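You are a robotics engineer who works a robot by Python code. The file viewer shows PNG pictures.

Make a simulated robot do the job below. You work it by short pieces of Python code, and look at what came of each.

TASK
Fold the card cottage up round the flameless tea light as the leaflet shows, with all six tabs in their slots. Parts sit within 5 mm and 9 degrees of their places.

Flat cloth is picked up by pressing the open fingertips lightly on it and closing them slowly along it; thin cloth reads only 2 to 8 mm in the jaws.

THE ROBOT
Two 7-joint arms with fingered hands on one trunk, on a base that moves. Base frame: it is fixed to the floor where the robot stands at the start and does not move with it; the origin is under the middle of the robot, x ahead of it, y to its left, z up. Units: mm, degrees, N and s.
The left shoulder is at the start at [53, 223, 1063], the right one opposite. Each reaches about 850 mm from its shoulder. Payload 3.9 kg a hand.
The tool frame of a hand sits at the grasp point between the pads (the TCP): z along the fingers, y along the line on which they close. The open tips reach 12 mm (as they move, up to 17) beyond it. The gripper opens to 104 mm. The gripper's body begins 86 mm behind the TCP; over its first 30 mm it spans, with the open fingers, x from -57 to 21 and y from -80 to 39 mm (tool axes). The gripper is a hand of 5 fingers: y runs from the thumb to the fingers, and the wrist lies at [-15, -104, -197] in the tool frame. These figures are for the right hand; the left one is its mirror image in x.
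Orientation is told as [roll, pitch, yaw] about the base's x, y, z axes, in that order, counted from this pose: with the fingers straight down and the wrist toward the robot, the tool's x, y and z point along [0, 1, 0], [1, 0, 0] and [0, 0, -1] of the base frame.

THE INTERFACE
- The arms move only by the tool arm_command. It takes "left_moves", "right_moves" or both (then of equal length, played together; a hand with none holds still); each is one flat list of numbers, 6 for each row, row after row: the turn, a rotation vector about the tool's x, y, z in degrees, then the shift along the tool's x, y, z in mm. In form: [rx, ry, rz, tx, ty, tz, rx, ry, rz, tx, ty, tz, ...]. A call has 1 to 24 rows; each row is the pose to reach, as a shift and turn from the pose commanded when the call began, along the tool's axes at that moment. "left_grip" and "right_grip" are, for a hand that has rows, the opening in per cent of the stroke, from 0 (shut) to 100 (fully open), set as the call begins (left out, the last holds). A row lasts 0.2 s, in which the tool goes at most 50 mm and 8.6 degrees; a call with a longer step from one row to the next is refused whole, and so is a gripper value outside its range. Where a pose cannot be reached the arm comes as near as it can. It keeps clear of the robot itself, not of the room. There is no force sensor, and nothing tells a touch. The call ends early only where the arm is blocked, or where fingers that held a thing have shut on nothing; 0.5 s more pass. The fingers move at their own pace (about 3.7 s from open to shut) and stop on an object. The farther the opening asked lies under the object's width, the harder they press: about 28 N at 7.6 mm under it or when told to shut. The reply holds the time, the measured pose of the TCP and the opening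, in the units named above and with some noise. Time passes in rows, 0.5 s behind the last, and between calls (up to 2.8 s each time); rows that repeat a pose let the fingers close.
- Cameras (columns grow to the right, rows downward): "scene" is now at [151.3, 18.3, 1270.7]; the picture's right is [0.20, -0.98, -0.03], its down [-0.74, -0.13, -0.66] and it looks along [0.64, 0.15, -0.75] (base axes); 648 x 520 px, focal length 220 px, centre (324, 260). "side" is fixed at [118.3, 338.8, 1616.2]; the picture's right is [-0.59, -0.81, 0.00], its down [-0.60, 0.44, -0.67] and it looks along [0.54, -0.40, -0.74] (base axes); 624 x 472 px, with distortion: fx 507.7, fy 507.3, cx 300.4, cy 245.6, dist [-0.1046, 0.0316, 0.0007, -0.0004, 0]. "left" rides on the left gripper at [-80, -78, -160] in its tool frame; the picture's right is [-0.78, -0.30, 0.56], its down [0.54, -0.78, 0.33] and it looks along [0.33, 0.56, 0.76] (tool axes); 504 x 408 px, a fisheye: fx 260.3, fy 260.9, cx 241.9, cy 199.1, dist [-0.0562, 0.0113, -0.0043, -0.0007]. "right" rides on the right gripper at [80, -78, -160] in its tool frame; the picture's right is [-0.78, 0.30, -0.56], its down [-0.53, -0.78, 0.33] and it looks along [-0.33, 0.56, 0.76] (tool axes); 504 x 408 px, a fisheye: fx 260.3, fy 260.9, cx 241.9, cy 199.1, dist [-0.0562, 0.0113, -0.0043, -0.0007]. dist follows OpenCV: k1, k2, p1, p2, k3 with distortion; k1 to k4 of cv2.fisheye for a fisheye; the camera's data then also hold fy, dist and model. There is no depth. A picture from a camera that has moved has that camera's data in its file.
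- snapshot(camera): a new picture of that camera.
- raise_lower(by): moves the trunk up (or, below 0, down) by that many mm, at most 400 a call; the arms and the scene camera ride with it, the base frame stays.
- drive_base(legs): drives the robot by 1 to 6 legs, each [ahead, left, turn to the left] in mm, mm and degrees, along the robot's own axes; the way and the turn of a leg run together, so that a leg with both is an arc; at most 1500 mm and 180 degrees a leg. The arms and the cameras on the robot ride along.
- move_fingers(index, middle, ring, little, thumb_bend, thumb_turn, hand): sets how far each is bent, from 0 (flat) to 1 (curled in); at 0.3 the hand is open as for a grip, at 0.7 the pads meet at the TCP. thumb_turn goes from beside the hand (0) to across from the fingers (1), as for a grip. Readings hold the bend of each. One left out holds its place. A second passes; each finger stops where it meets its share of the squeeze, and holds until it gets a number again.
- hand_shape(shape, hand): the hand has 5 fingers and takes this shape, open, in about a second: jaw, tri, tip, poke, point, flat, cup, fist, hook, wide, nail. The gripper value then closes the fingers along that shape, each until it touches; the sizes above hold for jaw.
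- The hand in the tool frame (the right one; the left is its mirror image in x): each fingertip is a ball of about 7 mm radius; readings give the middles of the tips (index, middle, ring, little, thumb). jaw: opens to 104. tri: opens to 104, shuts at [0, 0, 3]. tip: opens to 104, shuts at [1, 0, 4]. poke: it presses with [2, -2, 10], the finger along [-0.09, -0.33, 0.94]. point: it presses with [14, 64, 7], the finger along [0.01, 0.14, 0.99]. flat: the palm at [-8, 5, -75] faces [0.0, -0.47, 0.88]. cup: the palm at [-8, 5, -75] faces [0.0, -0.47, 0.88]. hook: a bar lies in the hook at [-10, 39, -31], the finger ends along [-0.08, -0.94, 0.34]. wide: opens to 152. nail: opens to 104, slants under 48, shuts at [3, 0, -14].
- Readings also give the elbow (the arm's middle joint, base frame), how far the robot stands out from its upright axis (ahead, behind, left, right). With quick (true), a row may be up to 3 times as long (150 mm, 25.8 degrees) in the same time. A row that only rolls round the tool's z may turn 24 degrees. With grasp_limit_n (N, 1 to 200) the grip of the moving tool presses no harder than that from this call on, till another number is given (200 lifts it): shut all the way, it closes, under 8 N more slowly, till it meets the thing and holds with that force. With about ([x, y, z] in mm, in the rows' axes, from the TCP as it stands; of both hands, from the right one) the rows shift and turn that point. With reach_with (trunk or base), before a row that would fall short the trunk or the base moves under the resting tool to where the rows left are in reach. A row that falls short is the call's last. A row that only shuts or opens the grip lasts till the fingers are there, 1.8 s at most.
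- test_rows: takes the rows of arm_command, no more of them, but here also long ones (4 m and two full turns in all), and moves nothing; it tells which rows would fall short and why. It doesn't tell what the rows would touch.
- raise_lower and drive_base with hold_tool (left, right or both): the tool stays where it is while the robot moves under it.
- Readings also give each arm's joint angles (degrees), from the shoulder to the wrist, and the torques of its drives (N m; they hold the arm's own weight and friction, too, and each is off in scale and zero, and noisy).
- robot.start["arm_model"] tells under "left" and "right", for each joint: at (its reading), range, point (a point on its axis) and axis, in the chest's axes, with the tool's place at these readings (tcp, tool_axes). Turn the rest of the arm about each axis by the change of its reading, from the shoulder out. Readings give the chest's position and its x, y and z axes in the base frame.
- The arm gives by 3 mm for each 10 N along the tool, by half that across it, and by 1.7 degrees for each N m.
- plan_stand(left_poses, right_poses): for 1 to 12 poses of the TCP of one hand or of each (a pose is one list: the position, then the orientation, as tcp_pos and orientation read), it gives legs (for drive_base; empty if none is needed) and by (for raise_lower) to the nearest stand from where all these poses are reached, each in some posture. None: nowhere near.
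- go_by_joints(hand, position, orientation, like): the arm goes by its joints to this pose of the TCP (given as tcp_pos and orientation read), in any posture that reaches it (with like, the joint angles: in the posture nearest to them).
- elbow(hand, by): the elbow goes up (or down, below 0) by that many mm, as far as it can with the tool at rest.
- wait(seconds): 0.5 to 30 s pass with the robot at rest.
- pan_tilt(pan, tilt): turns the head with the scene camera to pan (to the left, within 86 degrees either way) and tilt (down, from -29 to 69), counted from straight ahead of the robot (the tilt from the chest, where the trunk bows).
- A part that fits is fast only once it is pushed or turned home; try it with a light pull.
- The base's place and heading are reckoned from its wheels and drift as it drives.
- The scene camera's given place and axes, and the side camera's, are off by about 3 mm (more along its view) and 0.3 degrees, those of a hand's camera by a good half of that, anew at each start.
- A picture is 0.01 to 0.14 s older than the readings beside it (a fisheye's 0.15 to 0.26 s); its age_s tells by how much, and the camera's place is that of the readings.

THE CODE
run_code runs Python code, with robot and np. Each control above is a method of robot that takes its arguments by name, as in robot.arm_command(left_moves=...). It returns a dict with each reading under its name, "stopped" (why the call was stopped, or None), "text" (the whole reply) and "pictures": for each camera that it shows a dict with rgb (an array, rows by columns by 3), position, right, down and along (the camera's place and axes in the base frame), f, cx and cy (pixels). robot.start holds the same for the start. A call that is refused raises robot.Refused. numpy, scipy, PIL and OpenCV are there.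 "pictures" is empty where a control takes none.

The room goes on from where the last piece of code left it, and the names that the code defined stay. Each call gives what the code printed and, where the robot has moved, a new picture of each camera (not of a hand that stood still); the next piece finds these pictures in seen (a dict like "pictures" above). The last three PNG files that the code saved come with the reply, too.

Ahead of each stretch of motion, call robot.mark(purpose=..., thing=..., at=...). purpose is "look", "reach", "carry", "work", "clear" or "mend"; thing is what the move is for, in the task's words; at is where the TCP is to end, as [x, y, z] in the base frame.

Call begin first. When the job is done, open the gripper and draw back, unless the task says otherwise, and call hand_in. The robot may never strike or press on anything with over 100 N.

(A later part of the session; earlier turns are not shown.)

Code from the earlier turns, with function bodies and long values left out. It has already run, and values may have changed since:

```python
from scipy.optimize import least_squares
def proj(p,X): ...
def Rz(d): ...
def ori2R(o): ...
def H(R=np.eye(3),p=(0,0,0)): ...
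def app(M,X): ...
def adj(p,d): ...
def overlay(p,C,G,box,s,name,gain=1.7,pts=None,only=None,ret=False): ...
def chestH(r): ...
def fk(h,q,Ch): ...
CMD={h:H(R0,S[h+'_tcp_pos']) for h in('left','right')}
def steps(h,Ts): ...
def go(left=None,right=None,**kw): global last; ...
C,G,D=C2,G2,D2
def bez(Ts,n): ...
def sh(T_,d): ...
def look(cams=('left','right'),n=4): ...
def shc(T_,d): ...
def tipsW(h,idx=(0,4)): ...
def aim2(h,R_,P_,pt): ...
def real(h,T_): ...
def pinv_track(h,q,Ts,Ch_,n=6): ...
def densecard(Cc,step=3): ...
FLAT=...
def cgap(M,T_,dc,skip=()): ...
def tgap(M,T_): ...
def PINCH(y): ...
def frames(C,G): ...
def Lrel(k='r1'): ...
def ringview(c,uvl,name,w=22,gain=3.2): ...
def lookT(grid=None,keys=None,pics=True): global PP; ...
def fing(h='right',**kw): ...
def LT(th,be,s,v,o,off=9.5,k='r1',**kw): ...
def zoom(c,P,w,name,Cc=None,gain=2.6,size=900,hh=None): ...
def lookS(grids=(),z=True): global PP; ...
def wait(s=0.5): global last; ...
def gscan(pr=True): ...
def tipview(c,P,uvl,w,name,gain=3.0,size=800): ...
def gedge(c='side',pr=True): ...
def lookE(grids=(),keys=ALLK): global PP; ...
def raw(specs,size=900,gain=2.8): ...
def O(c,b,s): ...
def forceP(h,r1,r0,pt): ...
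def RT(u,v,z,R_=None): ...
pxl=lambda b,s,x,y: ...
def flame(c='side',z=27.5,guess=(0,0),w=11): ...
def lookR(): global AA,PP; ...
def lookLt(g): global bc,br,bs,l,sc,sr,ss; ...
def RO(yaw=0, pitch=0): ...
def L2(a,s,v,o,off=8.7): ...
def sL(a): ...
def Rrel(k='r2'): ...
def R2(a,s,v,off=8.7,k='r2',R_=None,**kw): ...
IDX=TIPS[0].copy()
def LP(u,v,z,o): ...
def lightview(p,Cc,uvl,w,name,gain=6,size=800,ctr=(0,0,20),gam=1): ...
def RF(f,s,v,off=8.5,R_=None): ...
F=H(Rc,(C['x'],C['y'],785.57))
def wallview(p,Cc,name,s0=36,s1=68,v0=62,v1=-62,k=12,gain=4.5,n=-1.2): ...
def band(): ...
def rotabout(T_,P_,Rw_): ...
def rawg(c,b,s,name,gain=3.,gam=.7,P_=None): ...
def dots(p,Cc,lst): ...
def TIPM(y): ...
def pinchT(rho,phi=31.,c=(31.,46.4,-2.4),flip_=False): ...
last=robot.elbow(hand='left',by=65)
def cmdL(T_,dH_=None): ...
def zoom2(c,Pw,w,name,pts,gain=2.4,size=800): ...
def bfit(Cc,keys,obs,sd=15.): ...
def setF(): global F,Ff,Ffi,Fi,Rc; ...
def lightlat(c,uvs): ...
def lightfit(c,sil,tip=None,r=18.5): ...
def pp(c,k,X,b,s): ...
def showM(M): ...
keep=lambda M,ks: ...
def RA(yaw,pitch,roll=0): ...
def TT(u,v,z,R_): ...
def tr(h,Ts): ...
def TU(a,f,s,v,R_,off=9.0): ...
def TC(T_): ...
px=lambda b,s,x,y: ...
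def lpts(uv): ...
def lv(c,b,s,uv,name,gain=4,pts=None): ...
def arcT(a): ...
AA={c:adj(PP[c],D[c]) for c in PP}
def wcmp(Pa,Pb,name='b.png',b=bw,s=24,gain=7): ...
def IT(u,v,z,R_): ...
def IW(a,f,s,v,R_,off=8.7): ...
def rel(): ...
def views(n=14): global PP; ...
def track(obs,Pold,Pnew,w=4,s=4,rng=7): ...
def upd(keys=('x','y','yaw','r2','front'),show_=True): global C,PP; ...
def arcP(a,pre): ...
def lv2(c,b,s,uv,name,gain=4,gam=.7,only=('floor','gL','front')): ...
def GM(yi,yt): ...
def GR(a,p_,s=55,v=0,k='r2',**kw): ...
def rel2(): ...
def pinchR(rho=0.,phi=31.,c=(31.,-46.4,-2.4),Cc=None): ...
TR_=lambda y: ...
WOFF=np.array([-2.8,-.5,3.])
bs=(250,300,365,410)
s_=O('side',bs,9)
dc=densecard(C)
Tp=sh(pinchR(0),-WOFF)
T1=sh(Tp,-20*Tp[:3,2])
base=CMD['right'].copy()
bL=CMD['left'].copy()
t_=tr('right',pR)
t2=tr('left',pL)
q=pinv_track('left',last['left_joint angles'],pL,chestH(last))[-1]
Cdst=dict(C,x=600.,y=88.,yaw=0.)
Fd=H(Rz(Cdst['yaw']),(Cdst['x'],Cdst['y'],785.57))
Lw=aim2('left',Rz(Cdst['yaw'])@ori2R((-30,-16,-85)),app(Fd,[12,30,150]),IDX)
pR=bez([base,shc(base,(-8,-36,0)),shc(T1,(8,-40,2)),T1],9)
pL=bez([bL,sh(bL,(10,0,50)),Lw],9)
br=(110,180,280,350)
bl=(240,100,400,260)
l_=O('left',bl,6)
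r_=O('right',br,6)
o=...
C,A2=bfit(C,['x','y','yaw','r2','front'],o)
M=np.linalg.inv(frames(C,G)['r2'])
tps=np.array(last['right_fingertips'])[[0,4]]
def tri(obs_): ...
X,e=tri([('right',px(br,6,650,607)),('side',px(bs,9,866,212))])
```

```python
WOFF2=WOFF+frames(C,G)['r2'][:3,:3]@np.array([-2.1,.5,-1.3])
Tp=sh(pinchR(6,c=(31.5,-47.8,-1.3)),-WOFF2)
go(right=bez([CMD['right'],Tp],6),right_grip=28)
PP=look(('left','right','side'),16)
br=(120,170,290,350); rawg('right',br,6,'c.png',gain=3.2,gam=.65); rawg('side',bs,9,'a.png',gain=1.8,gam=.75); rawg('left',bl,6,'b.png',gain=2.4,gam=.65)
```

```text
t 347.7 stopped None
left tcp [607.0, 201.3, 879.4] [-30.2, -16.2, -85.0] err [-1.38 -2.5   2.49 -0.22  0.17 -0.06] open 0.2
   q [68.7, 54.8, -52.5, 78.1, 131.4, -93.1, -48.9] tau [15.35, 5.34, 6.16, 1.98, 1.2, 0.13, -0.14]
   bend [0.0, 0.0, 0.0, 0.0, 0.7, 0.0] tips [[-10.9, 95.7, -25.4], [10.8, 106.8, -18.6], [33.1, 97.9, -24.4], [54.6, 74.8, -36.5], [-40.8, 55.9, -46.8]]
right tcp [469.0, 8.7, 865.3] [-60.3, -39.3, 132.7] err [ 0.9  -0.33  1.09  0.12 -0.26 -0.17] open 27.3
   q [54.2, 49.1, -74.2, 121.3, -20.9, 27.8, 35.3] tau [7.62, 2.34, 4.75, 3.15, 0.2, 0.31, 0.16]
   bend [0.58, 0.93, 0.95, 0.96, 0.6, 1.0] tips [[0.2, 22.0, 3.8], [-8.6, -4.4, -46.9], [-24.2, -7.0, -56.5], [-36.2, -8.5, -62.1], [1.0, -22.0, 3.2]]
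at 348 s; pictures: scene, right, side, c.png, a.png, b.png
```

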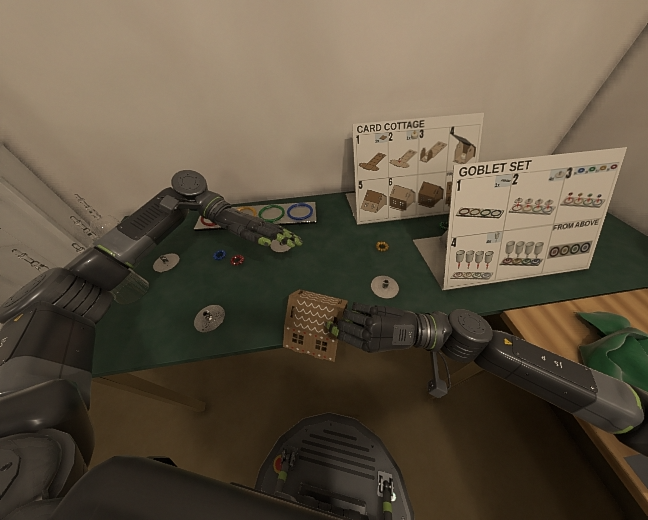

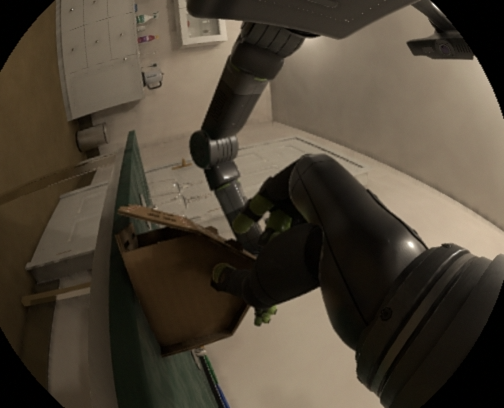

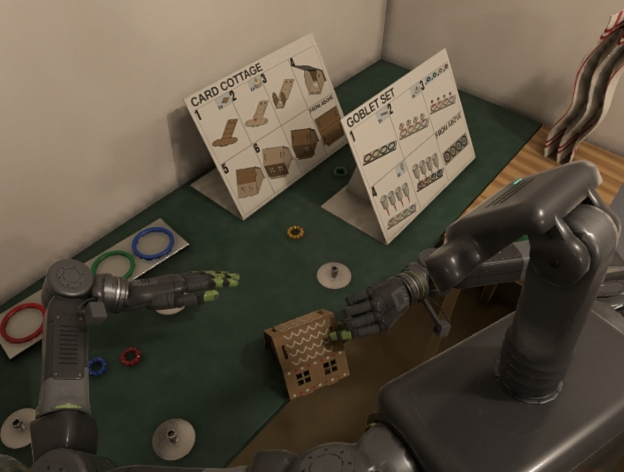

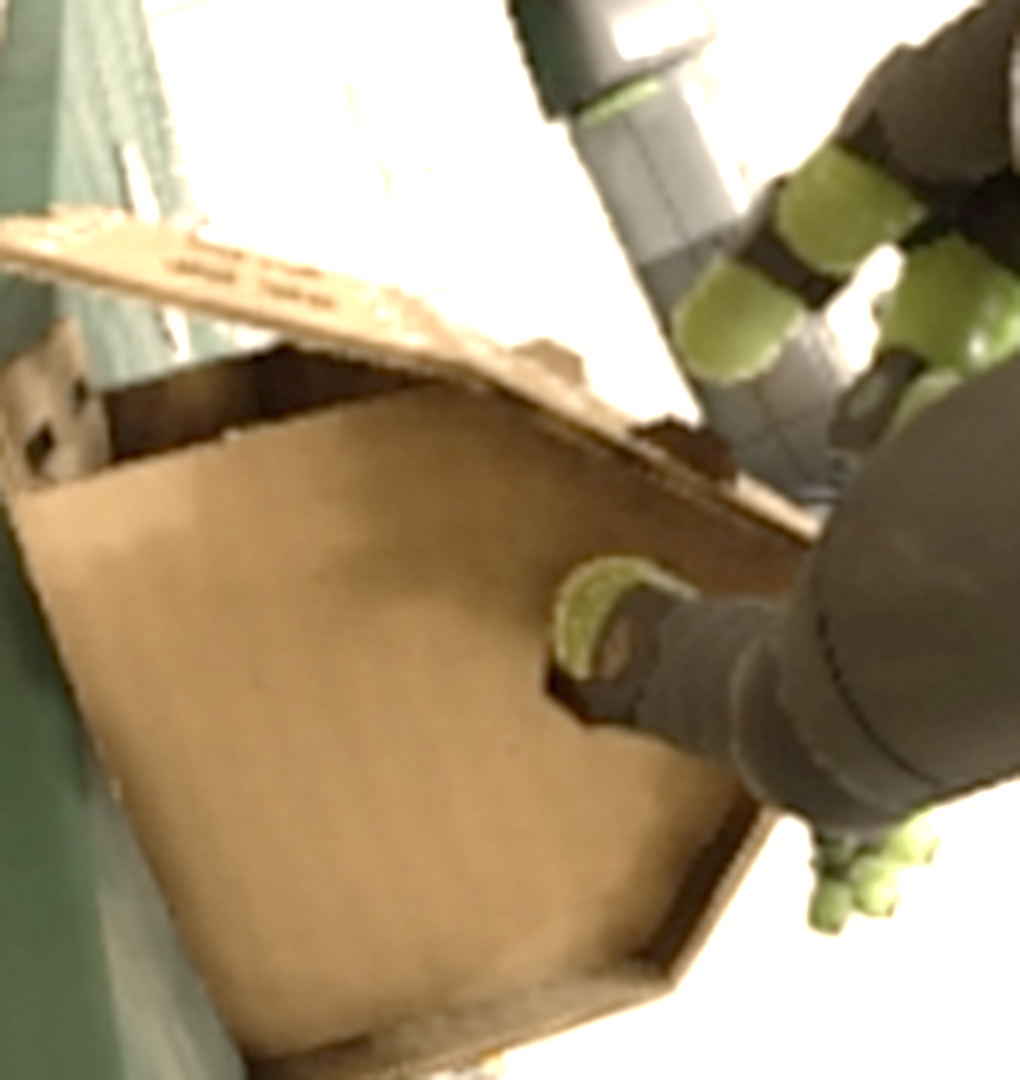

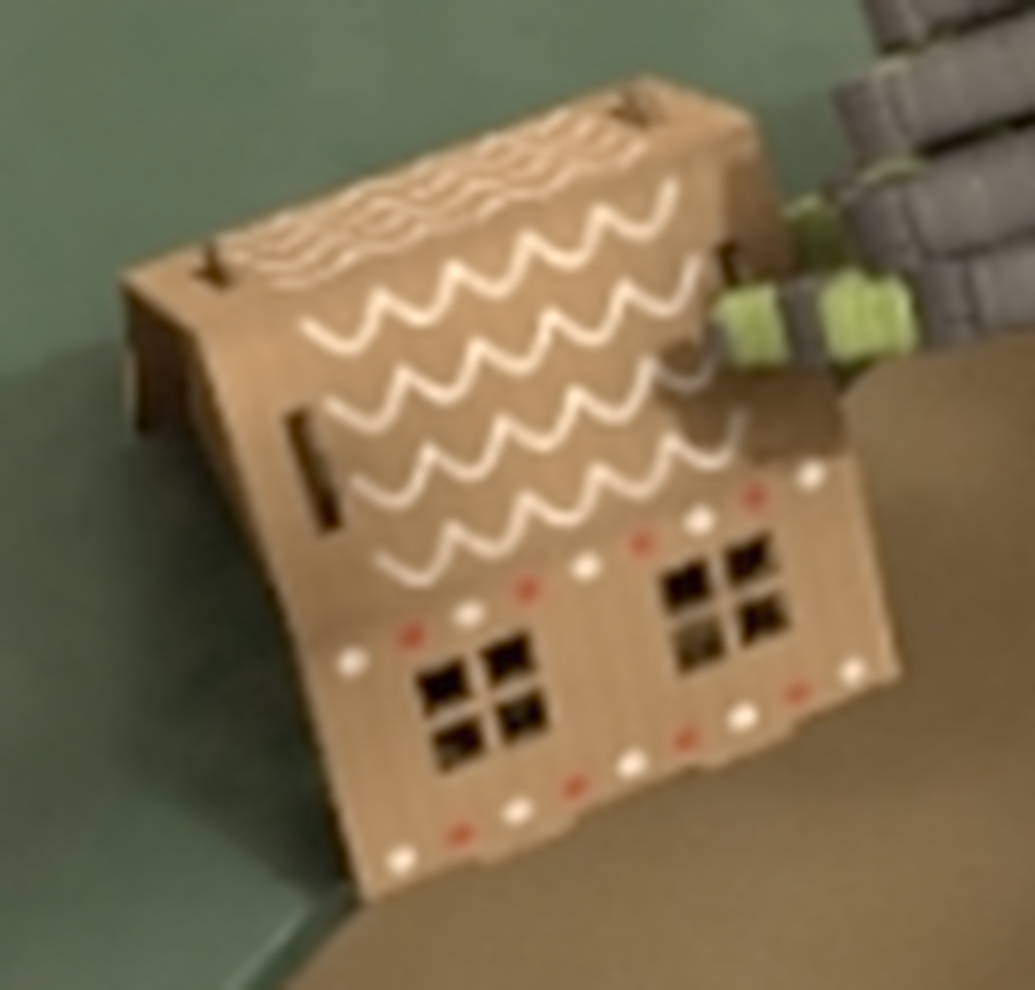

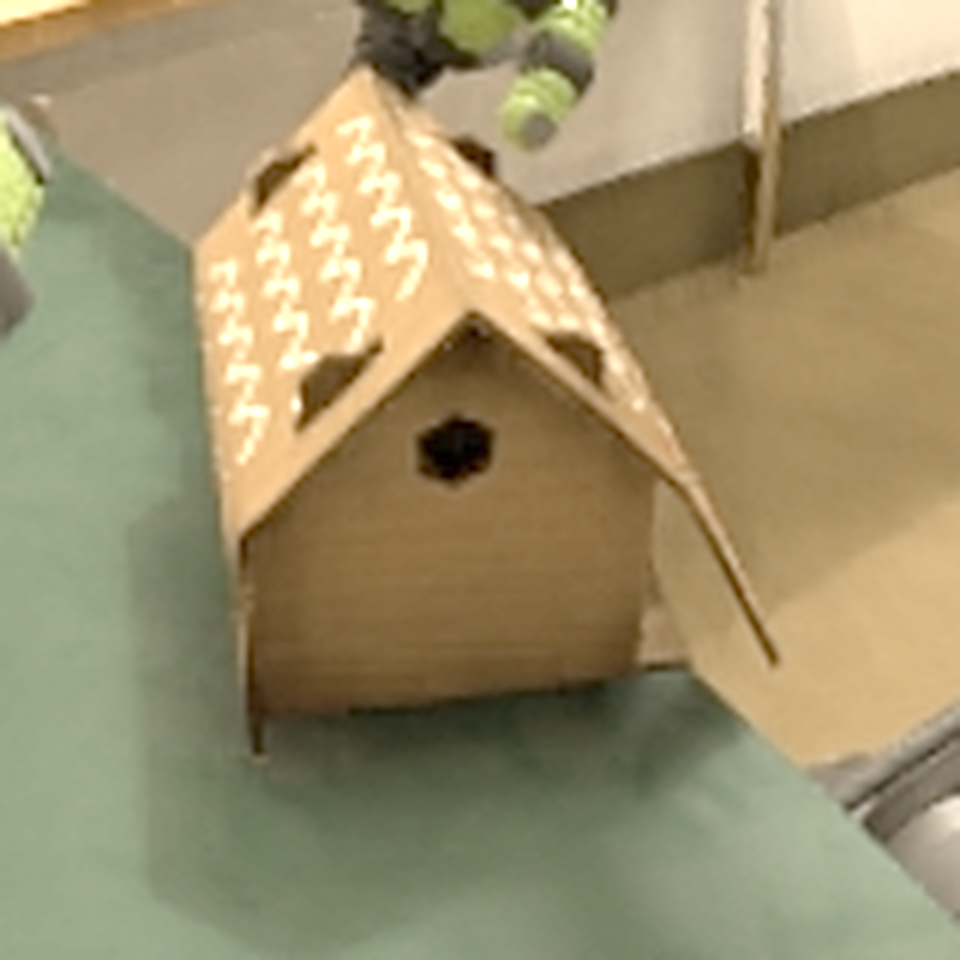

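```python
r_=O('right',br,6)
o=[s_('front',(6.7,v,-1.2),x,y) for v,x,y in [(48.3,350,662),(24.2,468,613),(0,585,566),(-24.2,699,520),(-48.3,811,475)]]+[s_('front',(52.8,v,-1.2),x,y) for v,x,y in [(48.3,401,859),(24.2,517,811),(0,631,763),(-24.2,742,716),(-48.3,852,671)]]+[s_('r1',(0,57.5,-1.2),121,275),s_('r1',(0,-57.5,-1.2),645,73)]
o+=[l_('floor',(-56.5,44.2,1.2),691,660),l_('back',(0,57.5,0),257,762),l_('gL',(65.3,0,-1.2),456,451),l_('front',(58.6,57.5,0),777,665),l_('r2',(0,57.5,0),473,314),l_('r1',(0,57.5,0),238,540),l_('r2',(0,-57.5,-1.2),361,66)]
o+=[r_('r1',(0,-57.5,0),668,981),r_('floor',(-42.6,-45.4,2.4),20,495),r_('floor',(-42.6,43,2.4),102,392),r_('gR',(78.1,-29.84,-1.2),668,420),r_('gL',(78.1,29.84,0),548,340)]
C,A2=bfit(C,['x','y','yaw'],o); setF(); AA.update(A2)
M=np.linalg.inv(frames(C,G)['r2']); tps=np.array(last['right_fingertips'])[[0,4]]
print('cam',app(M,tipsW('right',(0,4))).round(1).tolist(),'cmd+WOFF2',app(M@sh(CMD['right'],WOFF2),tps).round(1).tolist())
X,e=tri([('left',px(bl,6,529,120)),('right',px(br,6,722,335)),('side',px(bs,9,742,326))]); print('idx tri',app(M,X).round(1),e)
overlay(AA['right'],C,G,br,6,'c.png',3,pts=tipsW('right',(0,4)),only=('gR','r2','front'))
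```

```text
{'x': 500.4, 'y': 54.1, 'yaw': -11.8} [ 0.1 -0.2  0.  -0.  -0.  -0.1  0.  -0.1  0.1 -0.3  0.1 -0.1  0.  -0.1 -0.  -0.1  0.1 -0.1  0.  -0.2 -0.2  0.1 -0.1  0.5 -0.3 -0.2  0.4 -0.4  0.2  0.8 -0.2
  0.1 -0.6 -0.3  0.4 -0.   0.2  0.   3.1  2.   2.5 -1.3  1.  -1.1 -3.4  0.2 -3.4 -0. ]
cam [[34.2, -35.7, -19.5], [35.0, -56.2, 19.4]] cmd+WOFF2 [[32.0, -38.0, -21.3], [33.2, -58.4, 17.7]]
idx tri [ 33.2 -38.3 -17.7] [-0.4  2.   1.3 -0.1  0.5  1. ]
at 348 s; pictures: c.png
```

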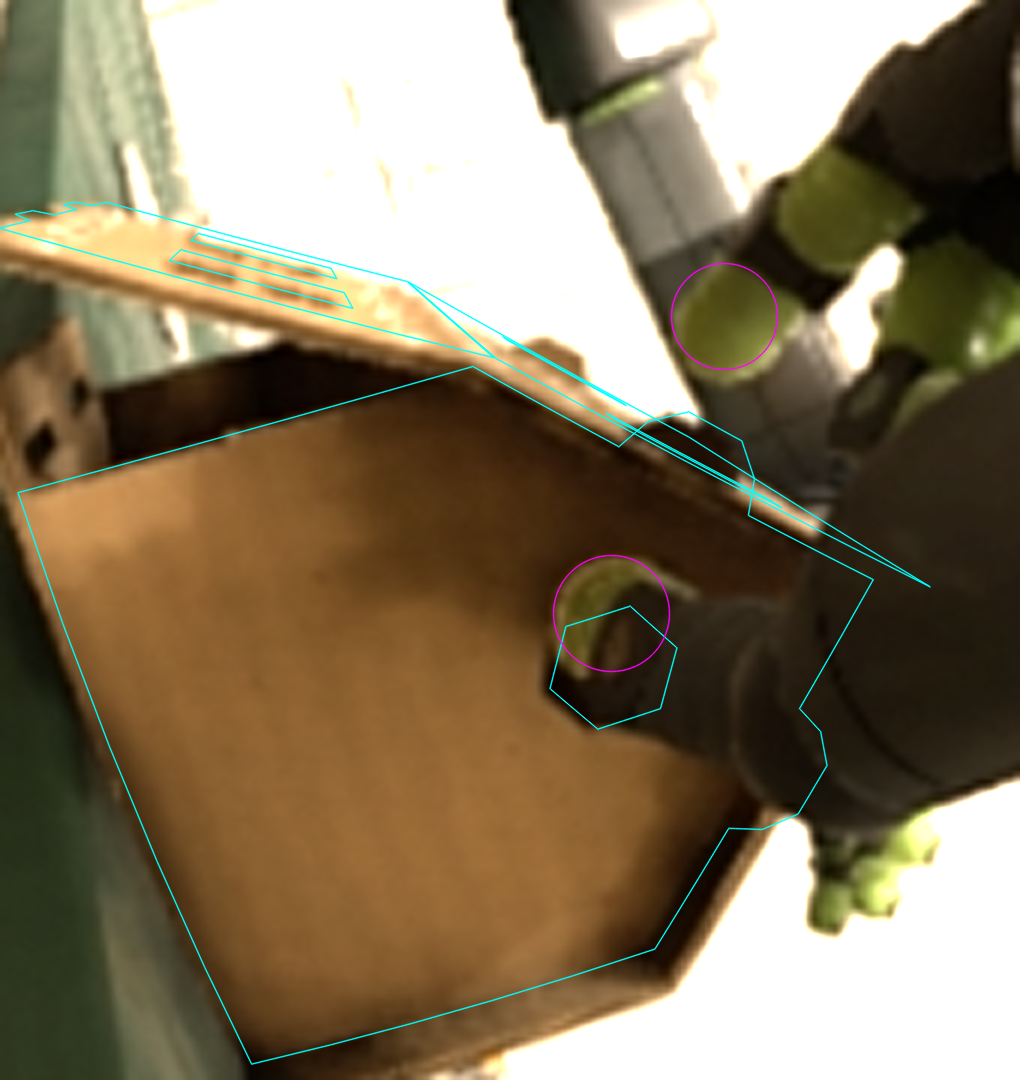

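```python
base=CMD['right'].copy()
go(right=[sh(base,base[:3,1]*1.)]*2,right_grip=0,grasp_limit_n=3)
PP=look(('left','right','side'),12)
rawg('right',br,6,'c.png',gain=3.2,gam=.65); rawg('side',bs,9,'a.png',gain=1.8,gam=.75); rawg('left',bl,6,'b.png',gain=2.4,gam=.65)
```

```text
t 349.2 stopped None
left tcp [606.9, 201.3, 879.4] [-30.1, -16.2, -85.0] err [-1.48 -2.5   2.49 -0.21  0.08 -0.03] open 0.2
   q [68.7, 54.8, -52.5, 78.0, 131.4, -93.1, -48.9] tau [15.57, 4.71, 6.09, 1.59, 1.18, 0.1, -0.14]
   bend [0.0, 0.0, 0.0, 0.0, 0.7, 0.0] tips [[-10.9, 95.7, -25.4], [10.8, 106.8, -18.6], [33.1, 97.9, -24.4], [54.6, 74.8, -36.5], [-40.8, 55.9, -46.8]]
right tcp [468.0, 9.5, 865.3] [-60.4, -39.5, 132.7] err [ 0.43 -0.1   0.45  0.32 -0.18 -0.23] open 3.1
   q [54.2, 49.0, -74.3, 121.5, -21.0, 27.5, 35.4] tau [7.0, 2.83, 4.7, 2.43, 0.11, 0.28, 0.15]
   bend [0.65, 0.95, 0.98, 0.99, 0.68, 1.0] tips [[0.4, 11.1, 5.4], [-8.2, -4.3, -51.6], [-25.1, -6.2, -58.5], [-36.4, -7.9, -65.1], [-0.3, -12.1, 3.2]]
at 349 s; pictures: scene, right, side, c.png, a.png, b.png
```

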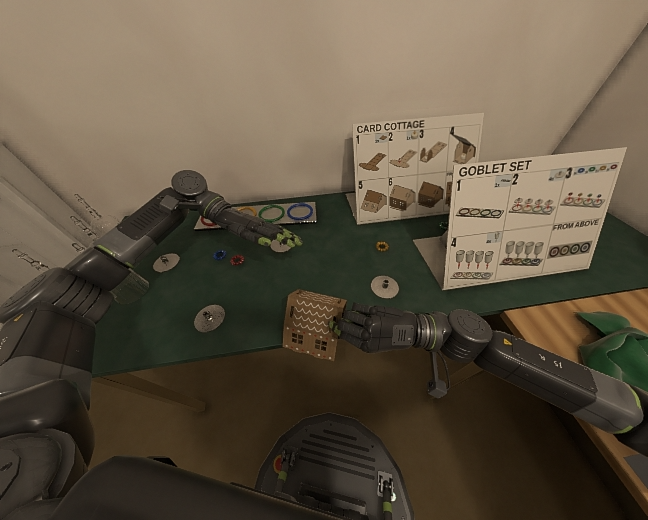

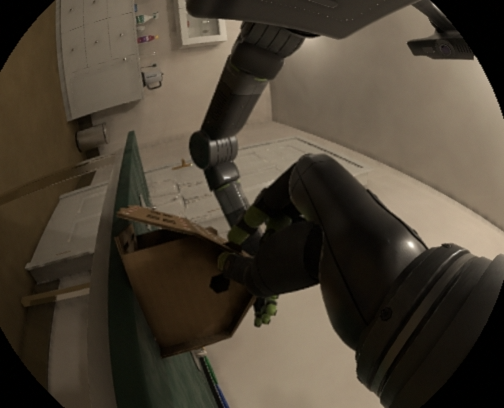

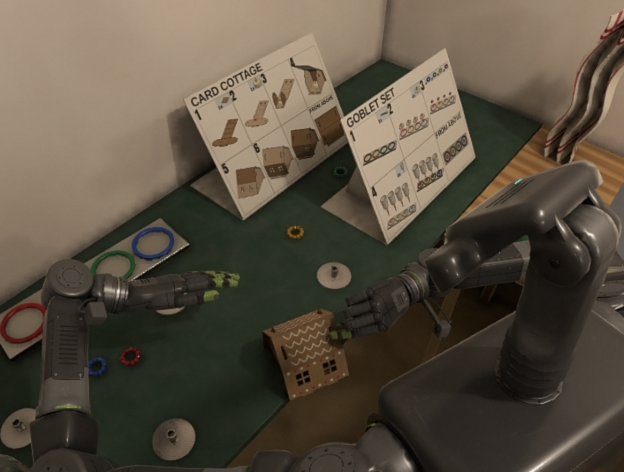

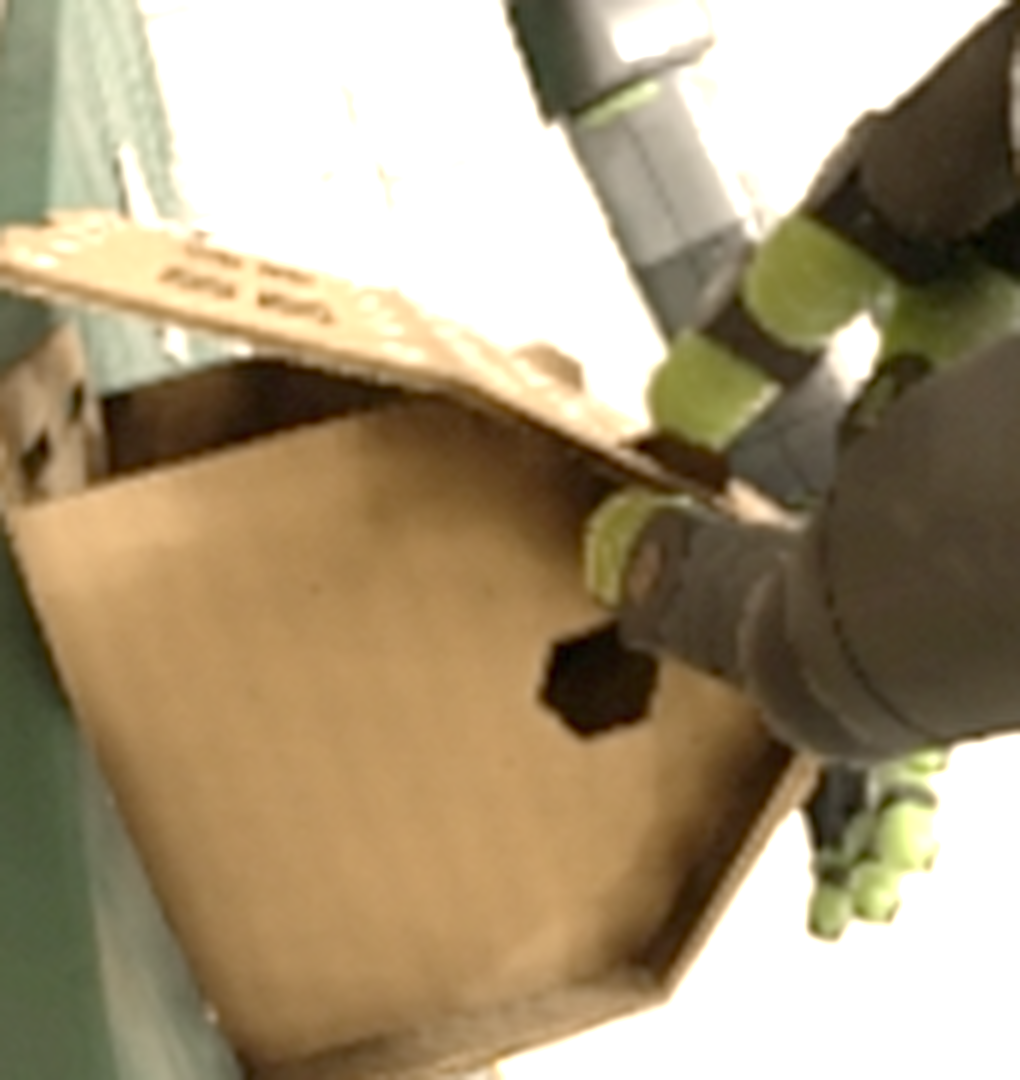

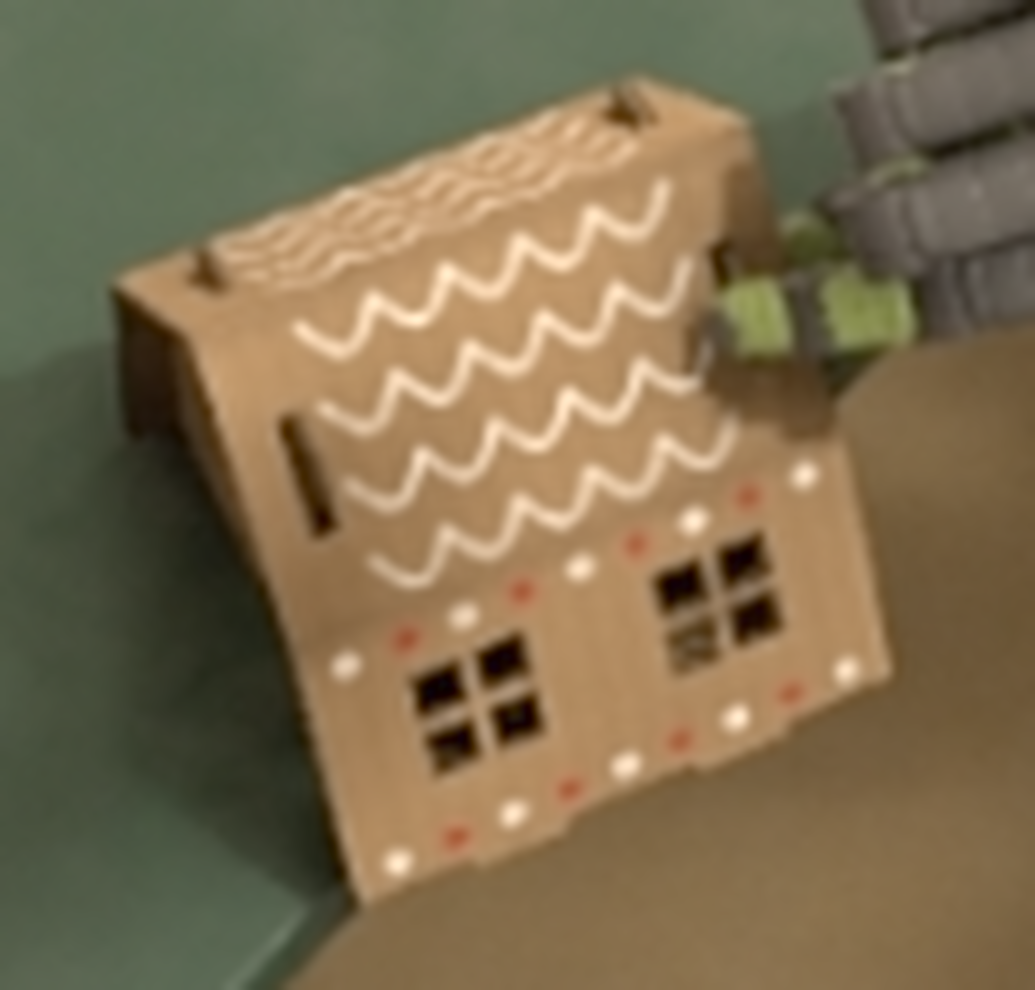

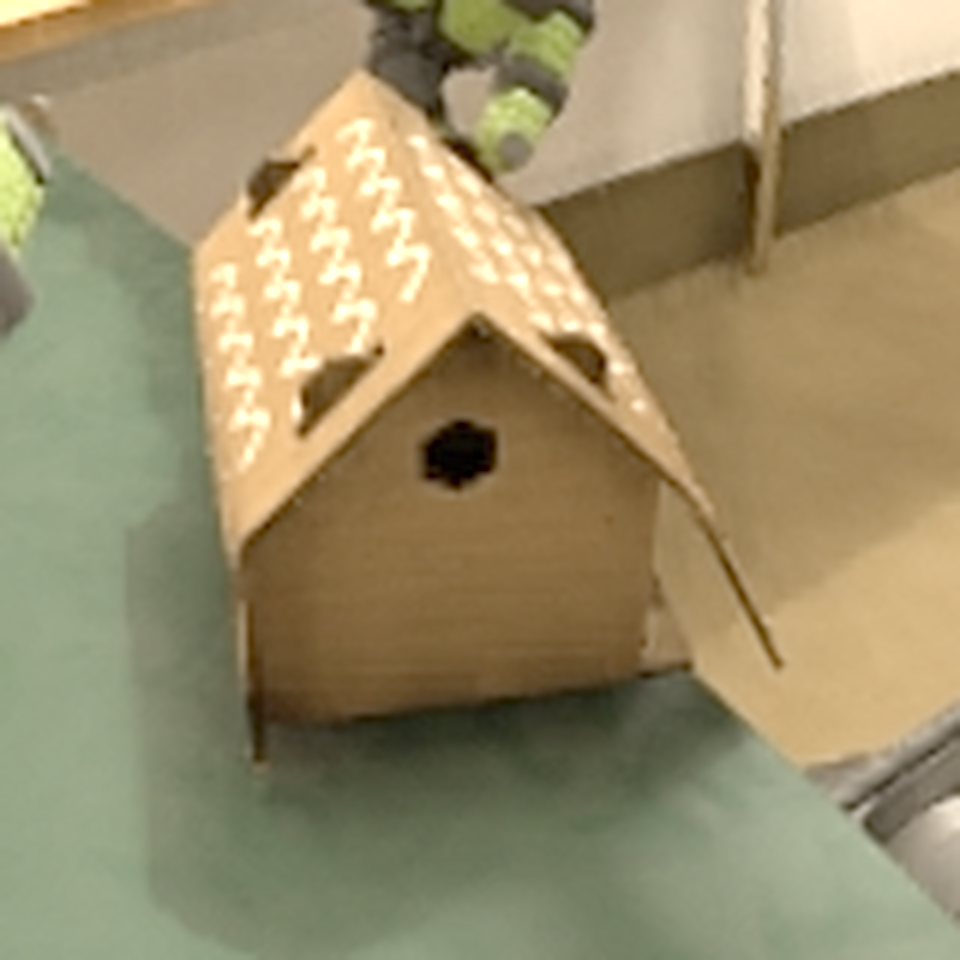

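```python
import inspect
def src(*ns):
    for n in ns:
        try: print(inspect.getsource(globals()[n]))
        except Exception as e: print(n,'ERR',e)
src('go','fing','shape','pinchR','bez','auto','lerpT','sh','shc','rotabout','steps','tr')
```

```text
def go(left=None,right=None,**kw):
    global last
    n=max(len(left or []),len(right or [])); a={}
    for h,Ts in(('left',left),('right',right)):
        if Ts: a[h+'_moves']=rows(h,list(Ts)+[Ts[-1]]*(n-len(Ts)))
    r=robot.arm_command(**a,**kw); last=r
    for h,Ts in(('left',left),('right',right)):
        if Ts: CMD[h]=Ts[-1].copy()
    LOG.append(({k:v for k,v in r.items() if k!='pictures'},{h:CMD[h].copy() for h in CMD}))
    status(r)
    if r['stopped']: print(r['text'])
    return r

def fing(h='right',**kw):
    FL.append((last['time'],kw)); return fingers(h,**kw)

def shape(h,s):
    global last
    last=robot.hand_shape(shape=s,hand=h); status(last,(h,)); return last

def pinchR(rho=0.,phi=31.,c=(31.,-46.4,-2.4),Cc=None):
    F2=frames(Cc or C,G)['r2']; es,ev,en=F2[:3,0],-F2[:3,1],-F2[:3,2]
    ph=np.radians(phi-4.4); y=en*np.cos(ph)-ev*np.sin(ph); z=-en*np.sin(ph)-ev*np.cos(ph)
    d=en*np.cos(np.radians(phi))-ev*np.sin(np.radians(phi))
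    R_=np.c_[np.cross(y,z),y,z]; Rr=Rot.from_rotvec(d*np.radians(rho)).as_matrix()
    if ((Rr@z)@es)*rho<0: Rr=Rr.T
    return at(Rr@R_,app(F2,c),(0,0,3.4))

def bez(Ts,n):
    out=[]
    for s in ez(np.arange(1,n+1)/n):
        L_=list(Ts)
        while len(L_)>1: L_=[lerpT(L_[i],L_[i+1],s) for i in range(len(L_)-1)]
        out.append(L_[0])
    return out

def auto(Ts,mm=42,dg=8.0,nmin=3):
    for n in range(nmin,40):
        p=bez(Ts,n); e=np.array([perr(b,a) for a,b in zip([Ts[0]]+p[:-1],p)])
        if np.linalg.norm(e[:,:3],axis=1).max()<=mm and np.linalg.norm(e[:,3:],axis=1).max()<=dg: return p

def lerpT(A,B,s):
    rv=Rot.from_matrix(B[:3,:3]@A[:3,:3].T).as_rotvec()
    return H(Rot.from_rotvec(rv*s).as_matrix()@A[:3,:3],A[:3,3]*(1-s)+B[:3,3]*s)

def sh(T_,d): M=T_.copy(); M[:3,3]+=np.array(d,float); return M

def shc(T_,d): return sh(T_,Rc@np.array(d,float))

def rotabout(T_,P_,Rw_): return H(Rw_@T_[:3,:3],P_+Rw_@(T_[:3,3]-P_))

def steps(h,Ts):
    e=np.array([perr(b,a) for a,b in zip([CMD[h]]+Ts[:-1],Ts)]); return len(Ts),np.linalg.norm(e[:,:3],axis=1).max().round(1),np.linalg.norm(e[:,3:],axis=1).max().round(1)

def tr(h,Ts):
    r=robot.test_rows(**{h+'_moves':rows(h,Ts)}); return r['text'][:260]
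at 349 s; pictures: none, as the robot has not moved
```

```python
PP=look(('left','right','side','scene'),8)
rawg('side',(180,80,500,330),4,'a.png',gain=1.5,gam=.8); rawg('left',(60,60,420,360),3,'b.png',gain=2.2,gam=.7); rawg('right',(100,100,400,360),4,'c.png',gain=2.5,gam=.7)
print(CMD['right'].round(2)); print(CMD['left'].round(2)); rel2(); print({k:v for k,v in last.items() if k not in('pictures','text')})
```

```text
[[ -0.74  -0.52   0.42 467.57]
 [  0.06   0.57   0.82   9.6 ]
 [ -0.67   0.63  -0.39 864.85]
 [  0.     0.     0.     1.  ]]
[[  0.87   0.08  -0.48 608.38]
 [ -0.06  -0.96  -0.28 203.8 ]
 [ -0.48   0.28  -0.83 876.91]
 [  0.     0.     0.     1.  ]]
R idx/thumb in r2 [[34.5, -39.2, -9.1], [33.7, -51.6, 10.6]] by cmd [[34.5, -40.4, -10.8], [33.8, -52.8, 9.0]]
L card [[98.9, 84.3, 150.3], [117.9, 74.0, 137.3], [70.8, 125.7, 171.3]]
L tips in r1 [[25.4, 84.3, -102.6], [2.8, 74.0, -106.9], [-16.9, 86.8, -114.7], [60.1, 125.7, -97.5]]
{'stopped': None, 'time': 349.2, 'left_tcp_pos': [606.9, 201.3, 879.4], 'left_orientation': [-30.1, -16.2, -85.0], 'left_opening': 0.2, 'left_shape': 'flat', 'left_bend': [0.0, 0.0, 0.0, 0.0, 0.7, 0.0], 'left_fingertips': [[-10.9, 95.7, -25.4], [10.8, 106.8, -18.6], [33.1, 97.9, -24.4], [54.6, 74.8, -36.5], [-40.8, 55.9, -46.8]], 'left_joint angles': [68.7, 54.8, -52.5, 78.0, 131.4, -93.1, -48.9], 'left_joint torques': [15.57, 4.71, 6.09, 1.59, 1.18, 0.1, -0.14], 'left_elbow': [422.8, 457.5, 973.3], 'right_tcp_pos': [468.0, 9.5, 865.3], 'right_orientation': [-60.4, -39.5, 132.7], 'right_opening': 3.1, 'right_shape': 'tip', 'right_bend': [0.65, 0.95, 0.98, 0.99, 0.68, 1.0], 'right_fingertips': [[0.4, 11.1, 5.4], [-8.2, -4.3, -51.6], [-25.1, -6.2, -58.5], [-36.4, -7.9, -65.1], [-0.3, -12.1, 3.2]], 'right_joint angles': [54.2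, 49.0, -74.3, 121.5, -21.0, 27.5, 35.4], 'right_joint torques': [7.0, 2.83, 4.7, 2.43, 0.11, 0.28, 0.15], 'right_elbow': [291.5, -470.8, 907.0], "right joints allow a turn about the tool's z of": [110.0, -150.0], 'trunk travel left (down, up)': [-186.0, 206.0], 'robot x, y, heading': [125.7, 10.7, -7.0], 'stands out': [581.0, 420.0, 556.0, 527.0], 'chest position': [144.3, 9.5, 1068.1], 'chest axes': [[0.9806, -0.1234, -0.1522], [0.1247, 0.9922, -0.0007], [0.1511, -0.0183, 0.9883]], 'head pan, tilt': [11.6, 40.4]}
at 349 s; pictures: a.png, b.png, c.png
```

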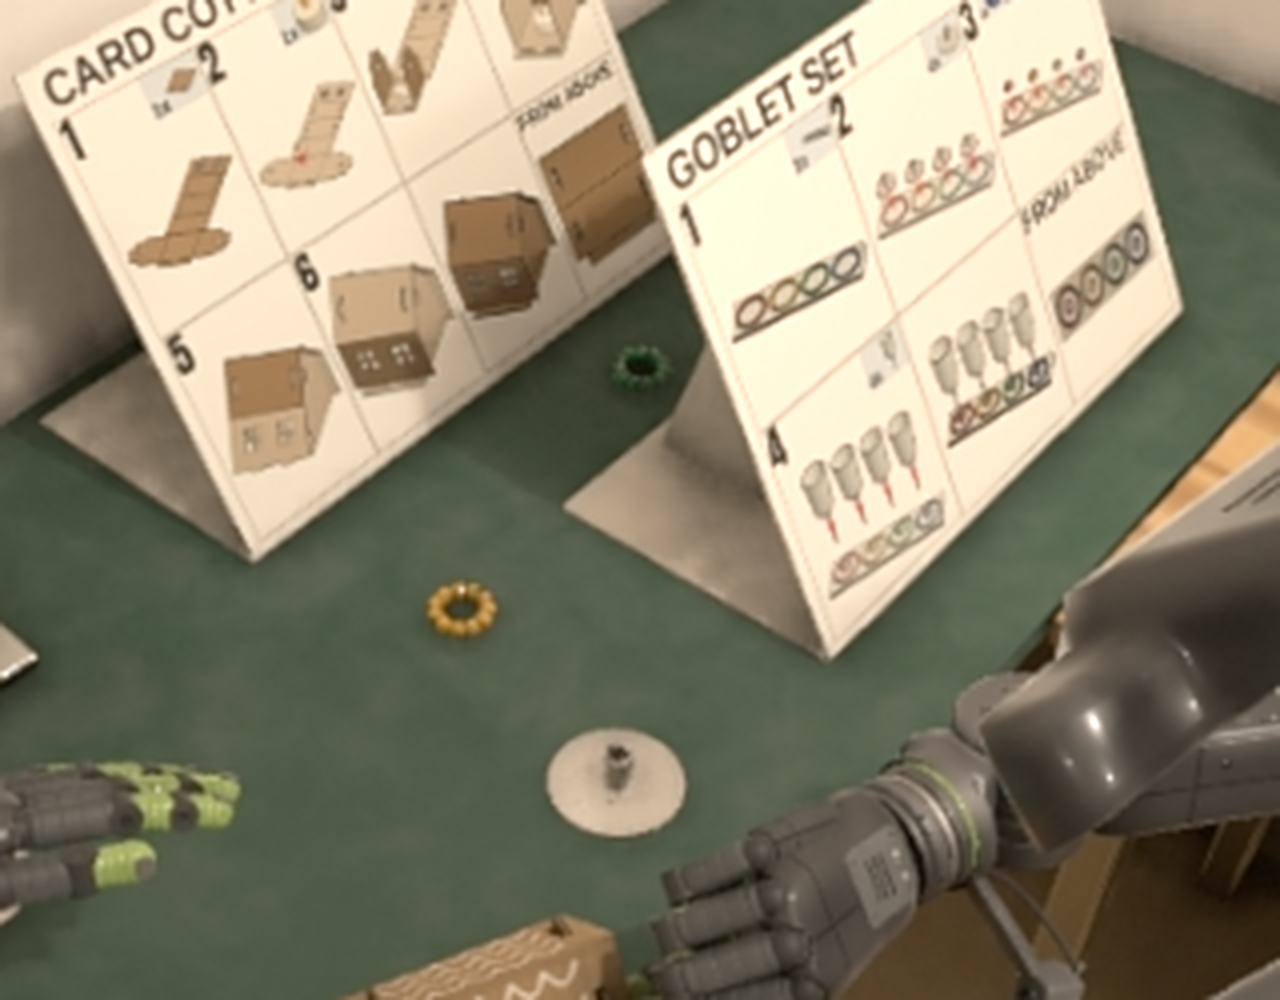

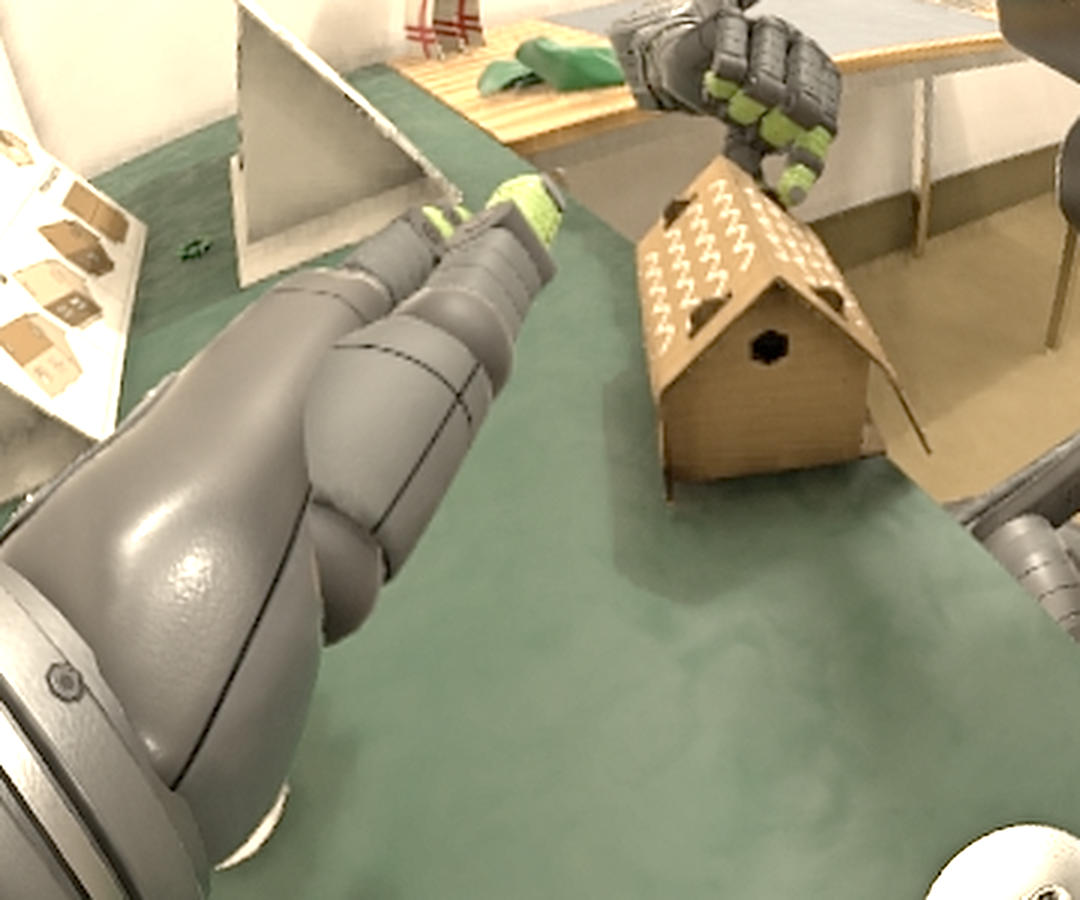

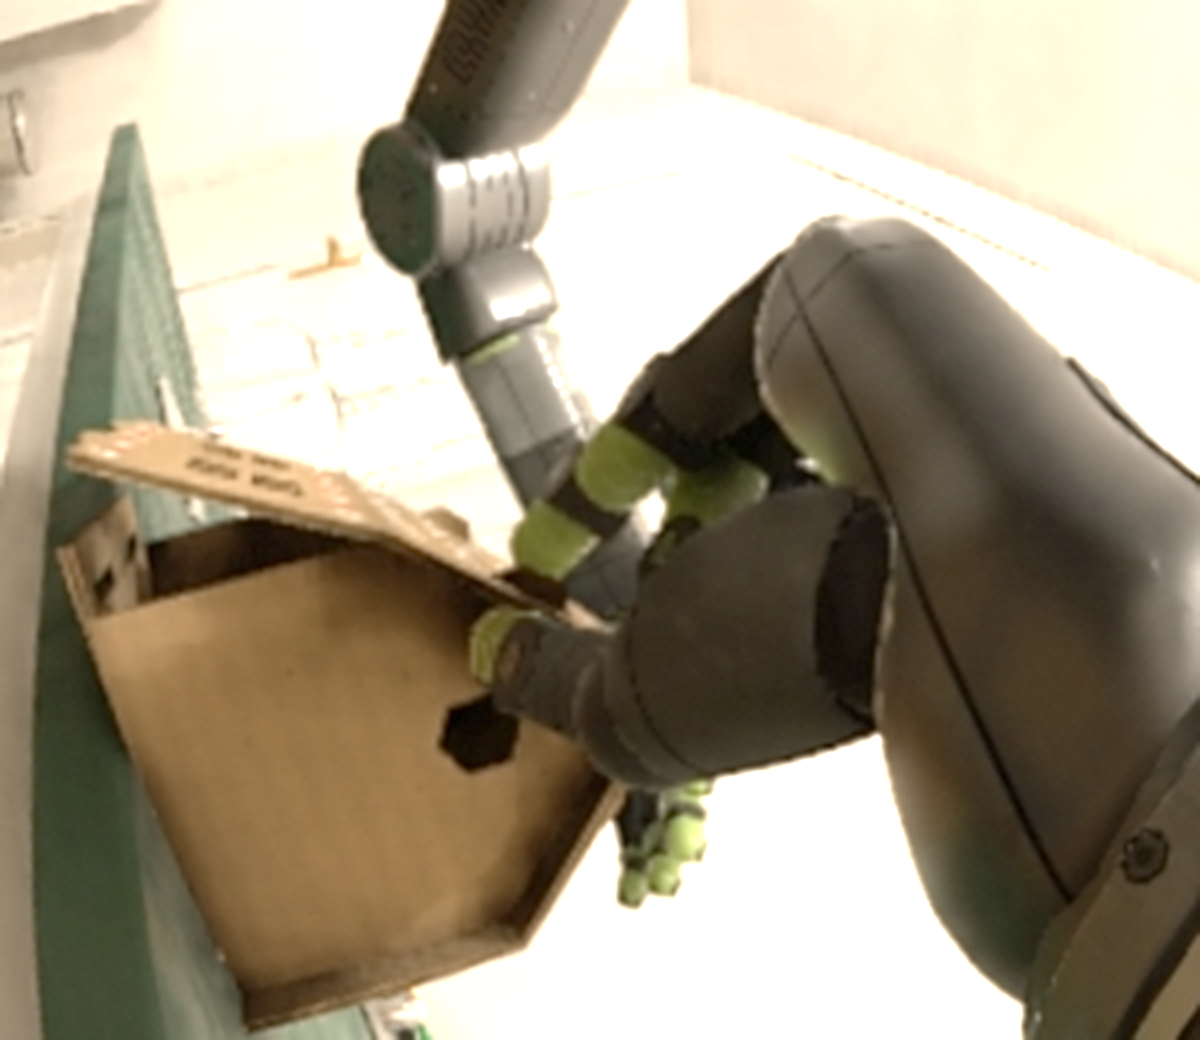

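```python
Cs=dict(C,y=C['y']+1.3,yaw=-11.5)
Cd=dict(C,x=597.,y=90.,yaw=-2.)
Fs=H(Rz(Cs['yaw']),(Cs['x'],Cs['y'],785.57)); Fd=H(Rz(Cd['yaw']),(Cd['x'],Cd['y'],785.57))
Tend=sh(Fd@np.linalg.inv(Fs)@CMD['right'],(0,0,0.3))
Ts=bez([CMD['right'],Tend],12)
print(steps('right',Ts),tr('right',Ts),Tend[:3,3].round(1))
cam=app(Tend,[80,-78,-160]); wr=app(Tend,[-15,-104,-197]); print(cam.round(),wr.round())
```

```text
(12, np.float64(12.6), np.float64(1.1)) every row is in reach
right fingertips at the last pose, as now bent (base frame): [[567.0, 49.0, 870.0], [568.0, -7.0, 889.0], [579.0, -15.0, 901.0], [586.0, -20.0, 910.0], [581.0, 36.0, 857.0]] [572.2  39.5 865.1]
[ 516. -143.  824.] [ 592. -182.  885.]
at 349 s; pictures: scene, side
```

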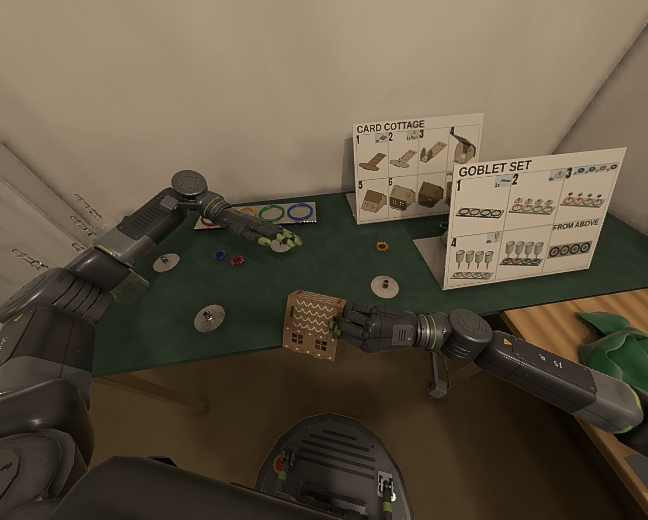

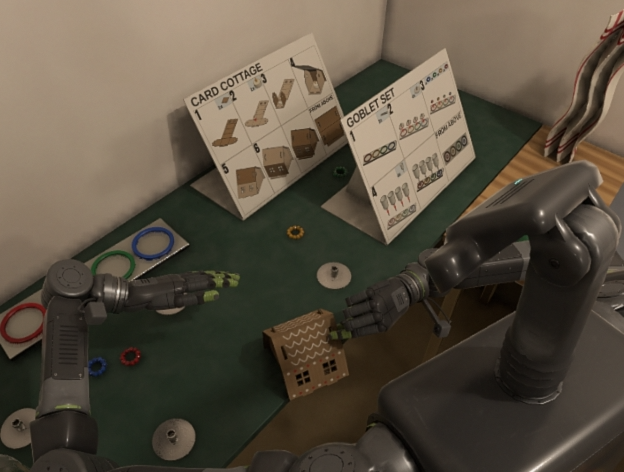

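```python
robot.mark(purpose='mend',thing='card cottage',at=Tend[:3,3].round().tolist())
go(right=Ts)
C=Cd; setF()
PP=look(('left','right','side'),10)
for c in ('left','right','side'):
    AA[c]=adj(PP[c],D[c])
def boxc(c,w,pt=(0,0,50)):
    u=proj(AA[c],app(F,pt)); return (max(0,int(u[0])-w),max(0,int(u[1])-w),int(u[0])+w,int(u[1])+w)
b1=boxc('side',60); b2=boxc('left',100); b3=boxc('right',110,(-10,-44,55)); print(b1,b2,b3)
overlay(AA['side'],C,G,b1,8,'a.png',1.7); overlay(AA['left'],C,G,b2,5,'b.png',2.2); overlay(AA['right'],C,G,b3,5,'c.png',2.6)
```

```text
t 351.9 stopped None
left tcp [607.0, 201.5, 879.3] [-30.2, -16.2, -85.0] err [-1.38 -2.3   2.39 -0.22  0.17 -0.06] open 0.2
   q [68.7, 54.9, -52.5, 78.2, 131.4, -93.0, -48.9] tau [15.49, 5.23, 6.16, 1.98, 1.2, 0.13, -0.14]
   bend [0.0, 0.0, 0.0, 0.0, 0.7, 0.0] tips [[-10.9, 95.7, -25.4], [10.8, 106.8, -18.6], [33.1, 97.9, -24.4], [54.6, 74.8, -36.5], [-40.8, 55.9, -46.8]]
right tcp [572.1, 38.4, 865.1] [-60.4, -39.3, 142.1] err [-0.09 -1.06 -0.05  0.22 -0.28 -0.33] open 3.0
   q [65.9, 31.2, -75.0, 90.8, -19.5, 49.1, 40.0] tau [11.53, 0.21, 5.24, 2.14, 0.21, 0.04, 0.23]
   bend [0.65, 0.97, 0.99, 1.0, 0.68, 1.0] tips [[0.4, 11.1, 5.4], [-9.5, -3.0, -52.0], [-25.1, -5.9, -60.5], [-37.1, -6.5, -65.9], [-0.1, -11.2, 3.0]]
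(195, 255, 315, 375) (144, 97, 344, 297) (93, 155, 313, 375)
at 352 s; pictures: scene, right, side, a.png, b.png, c.png
```

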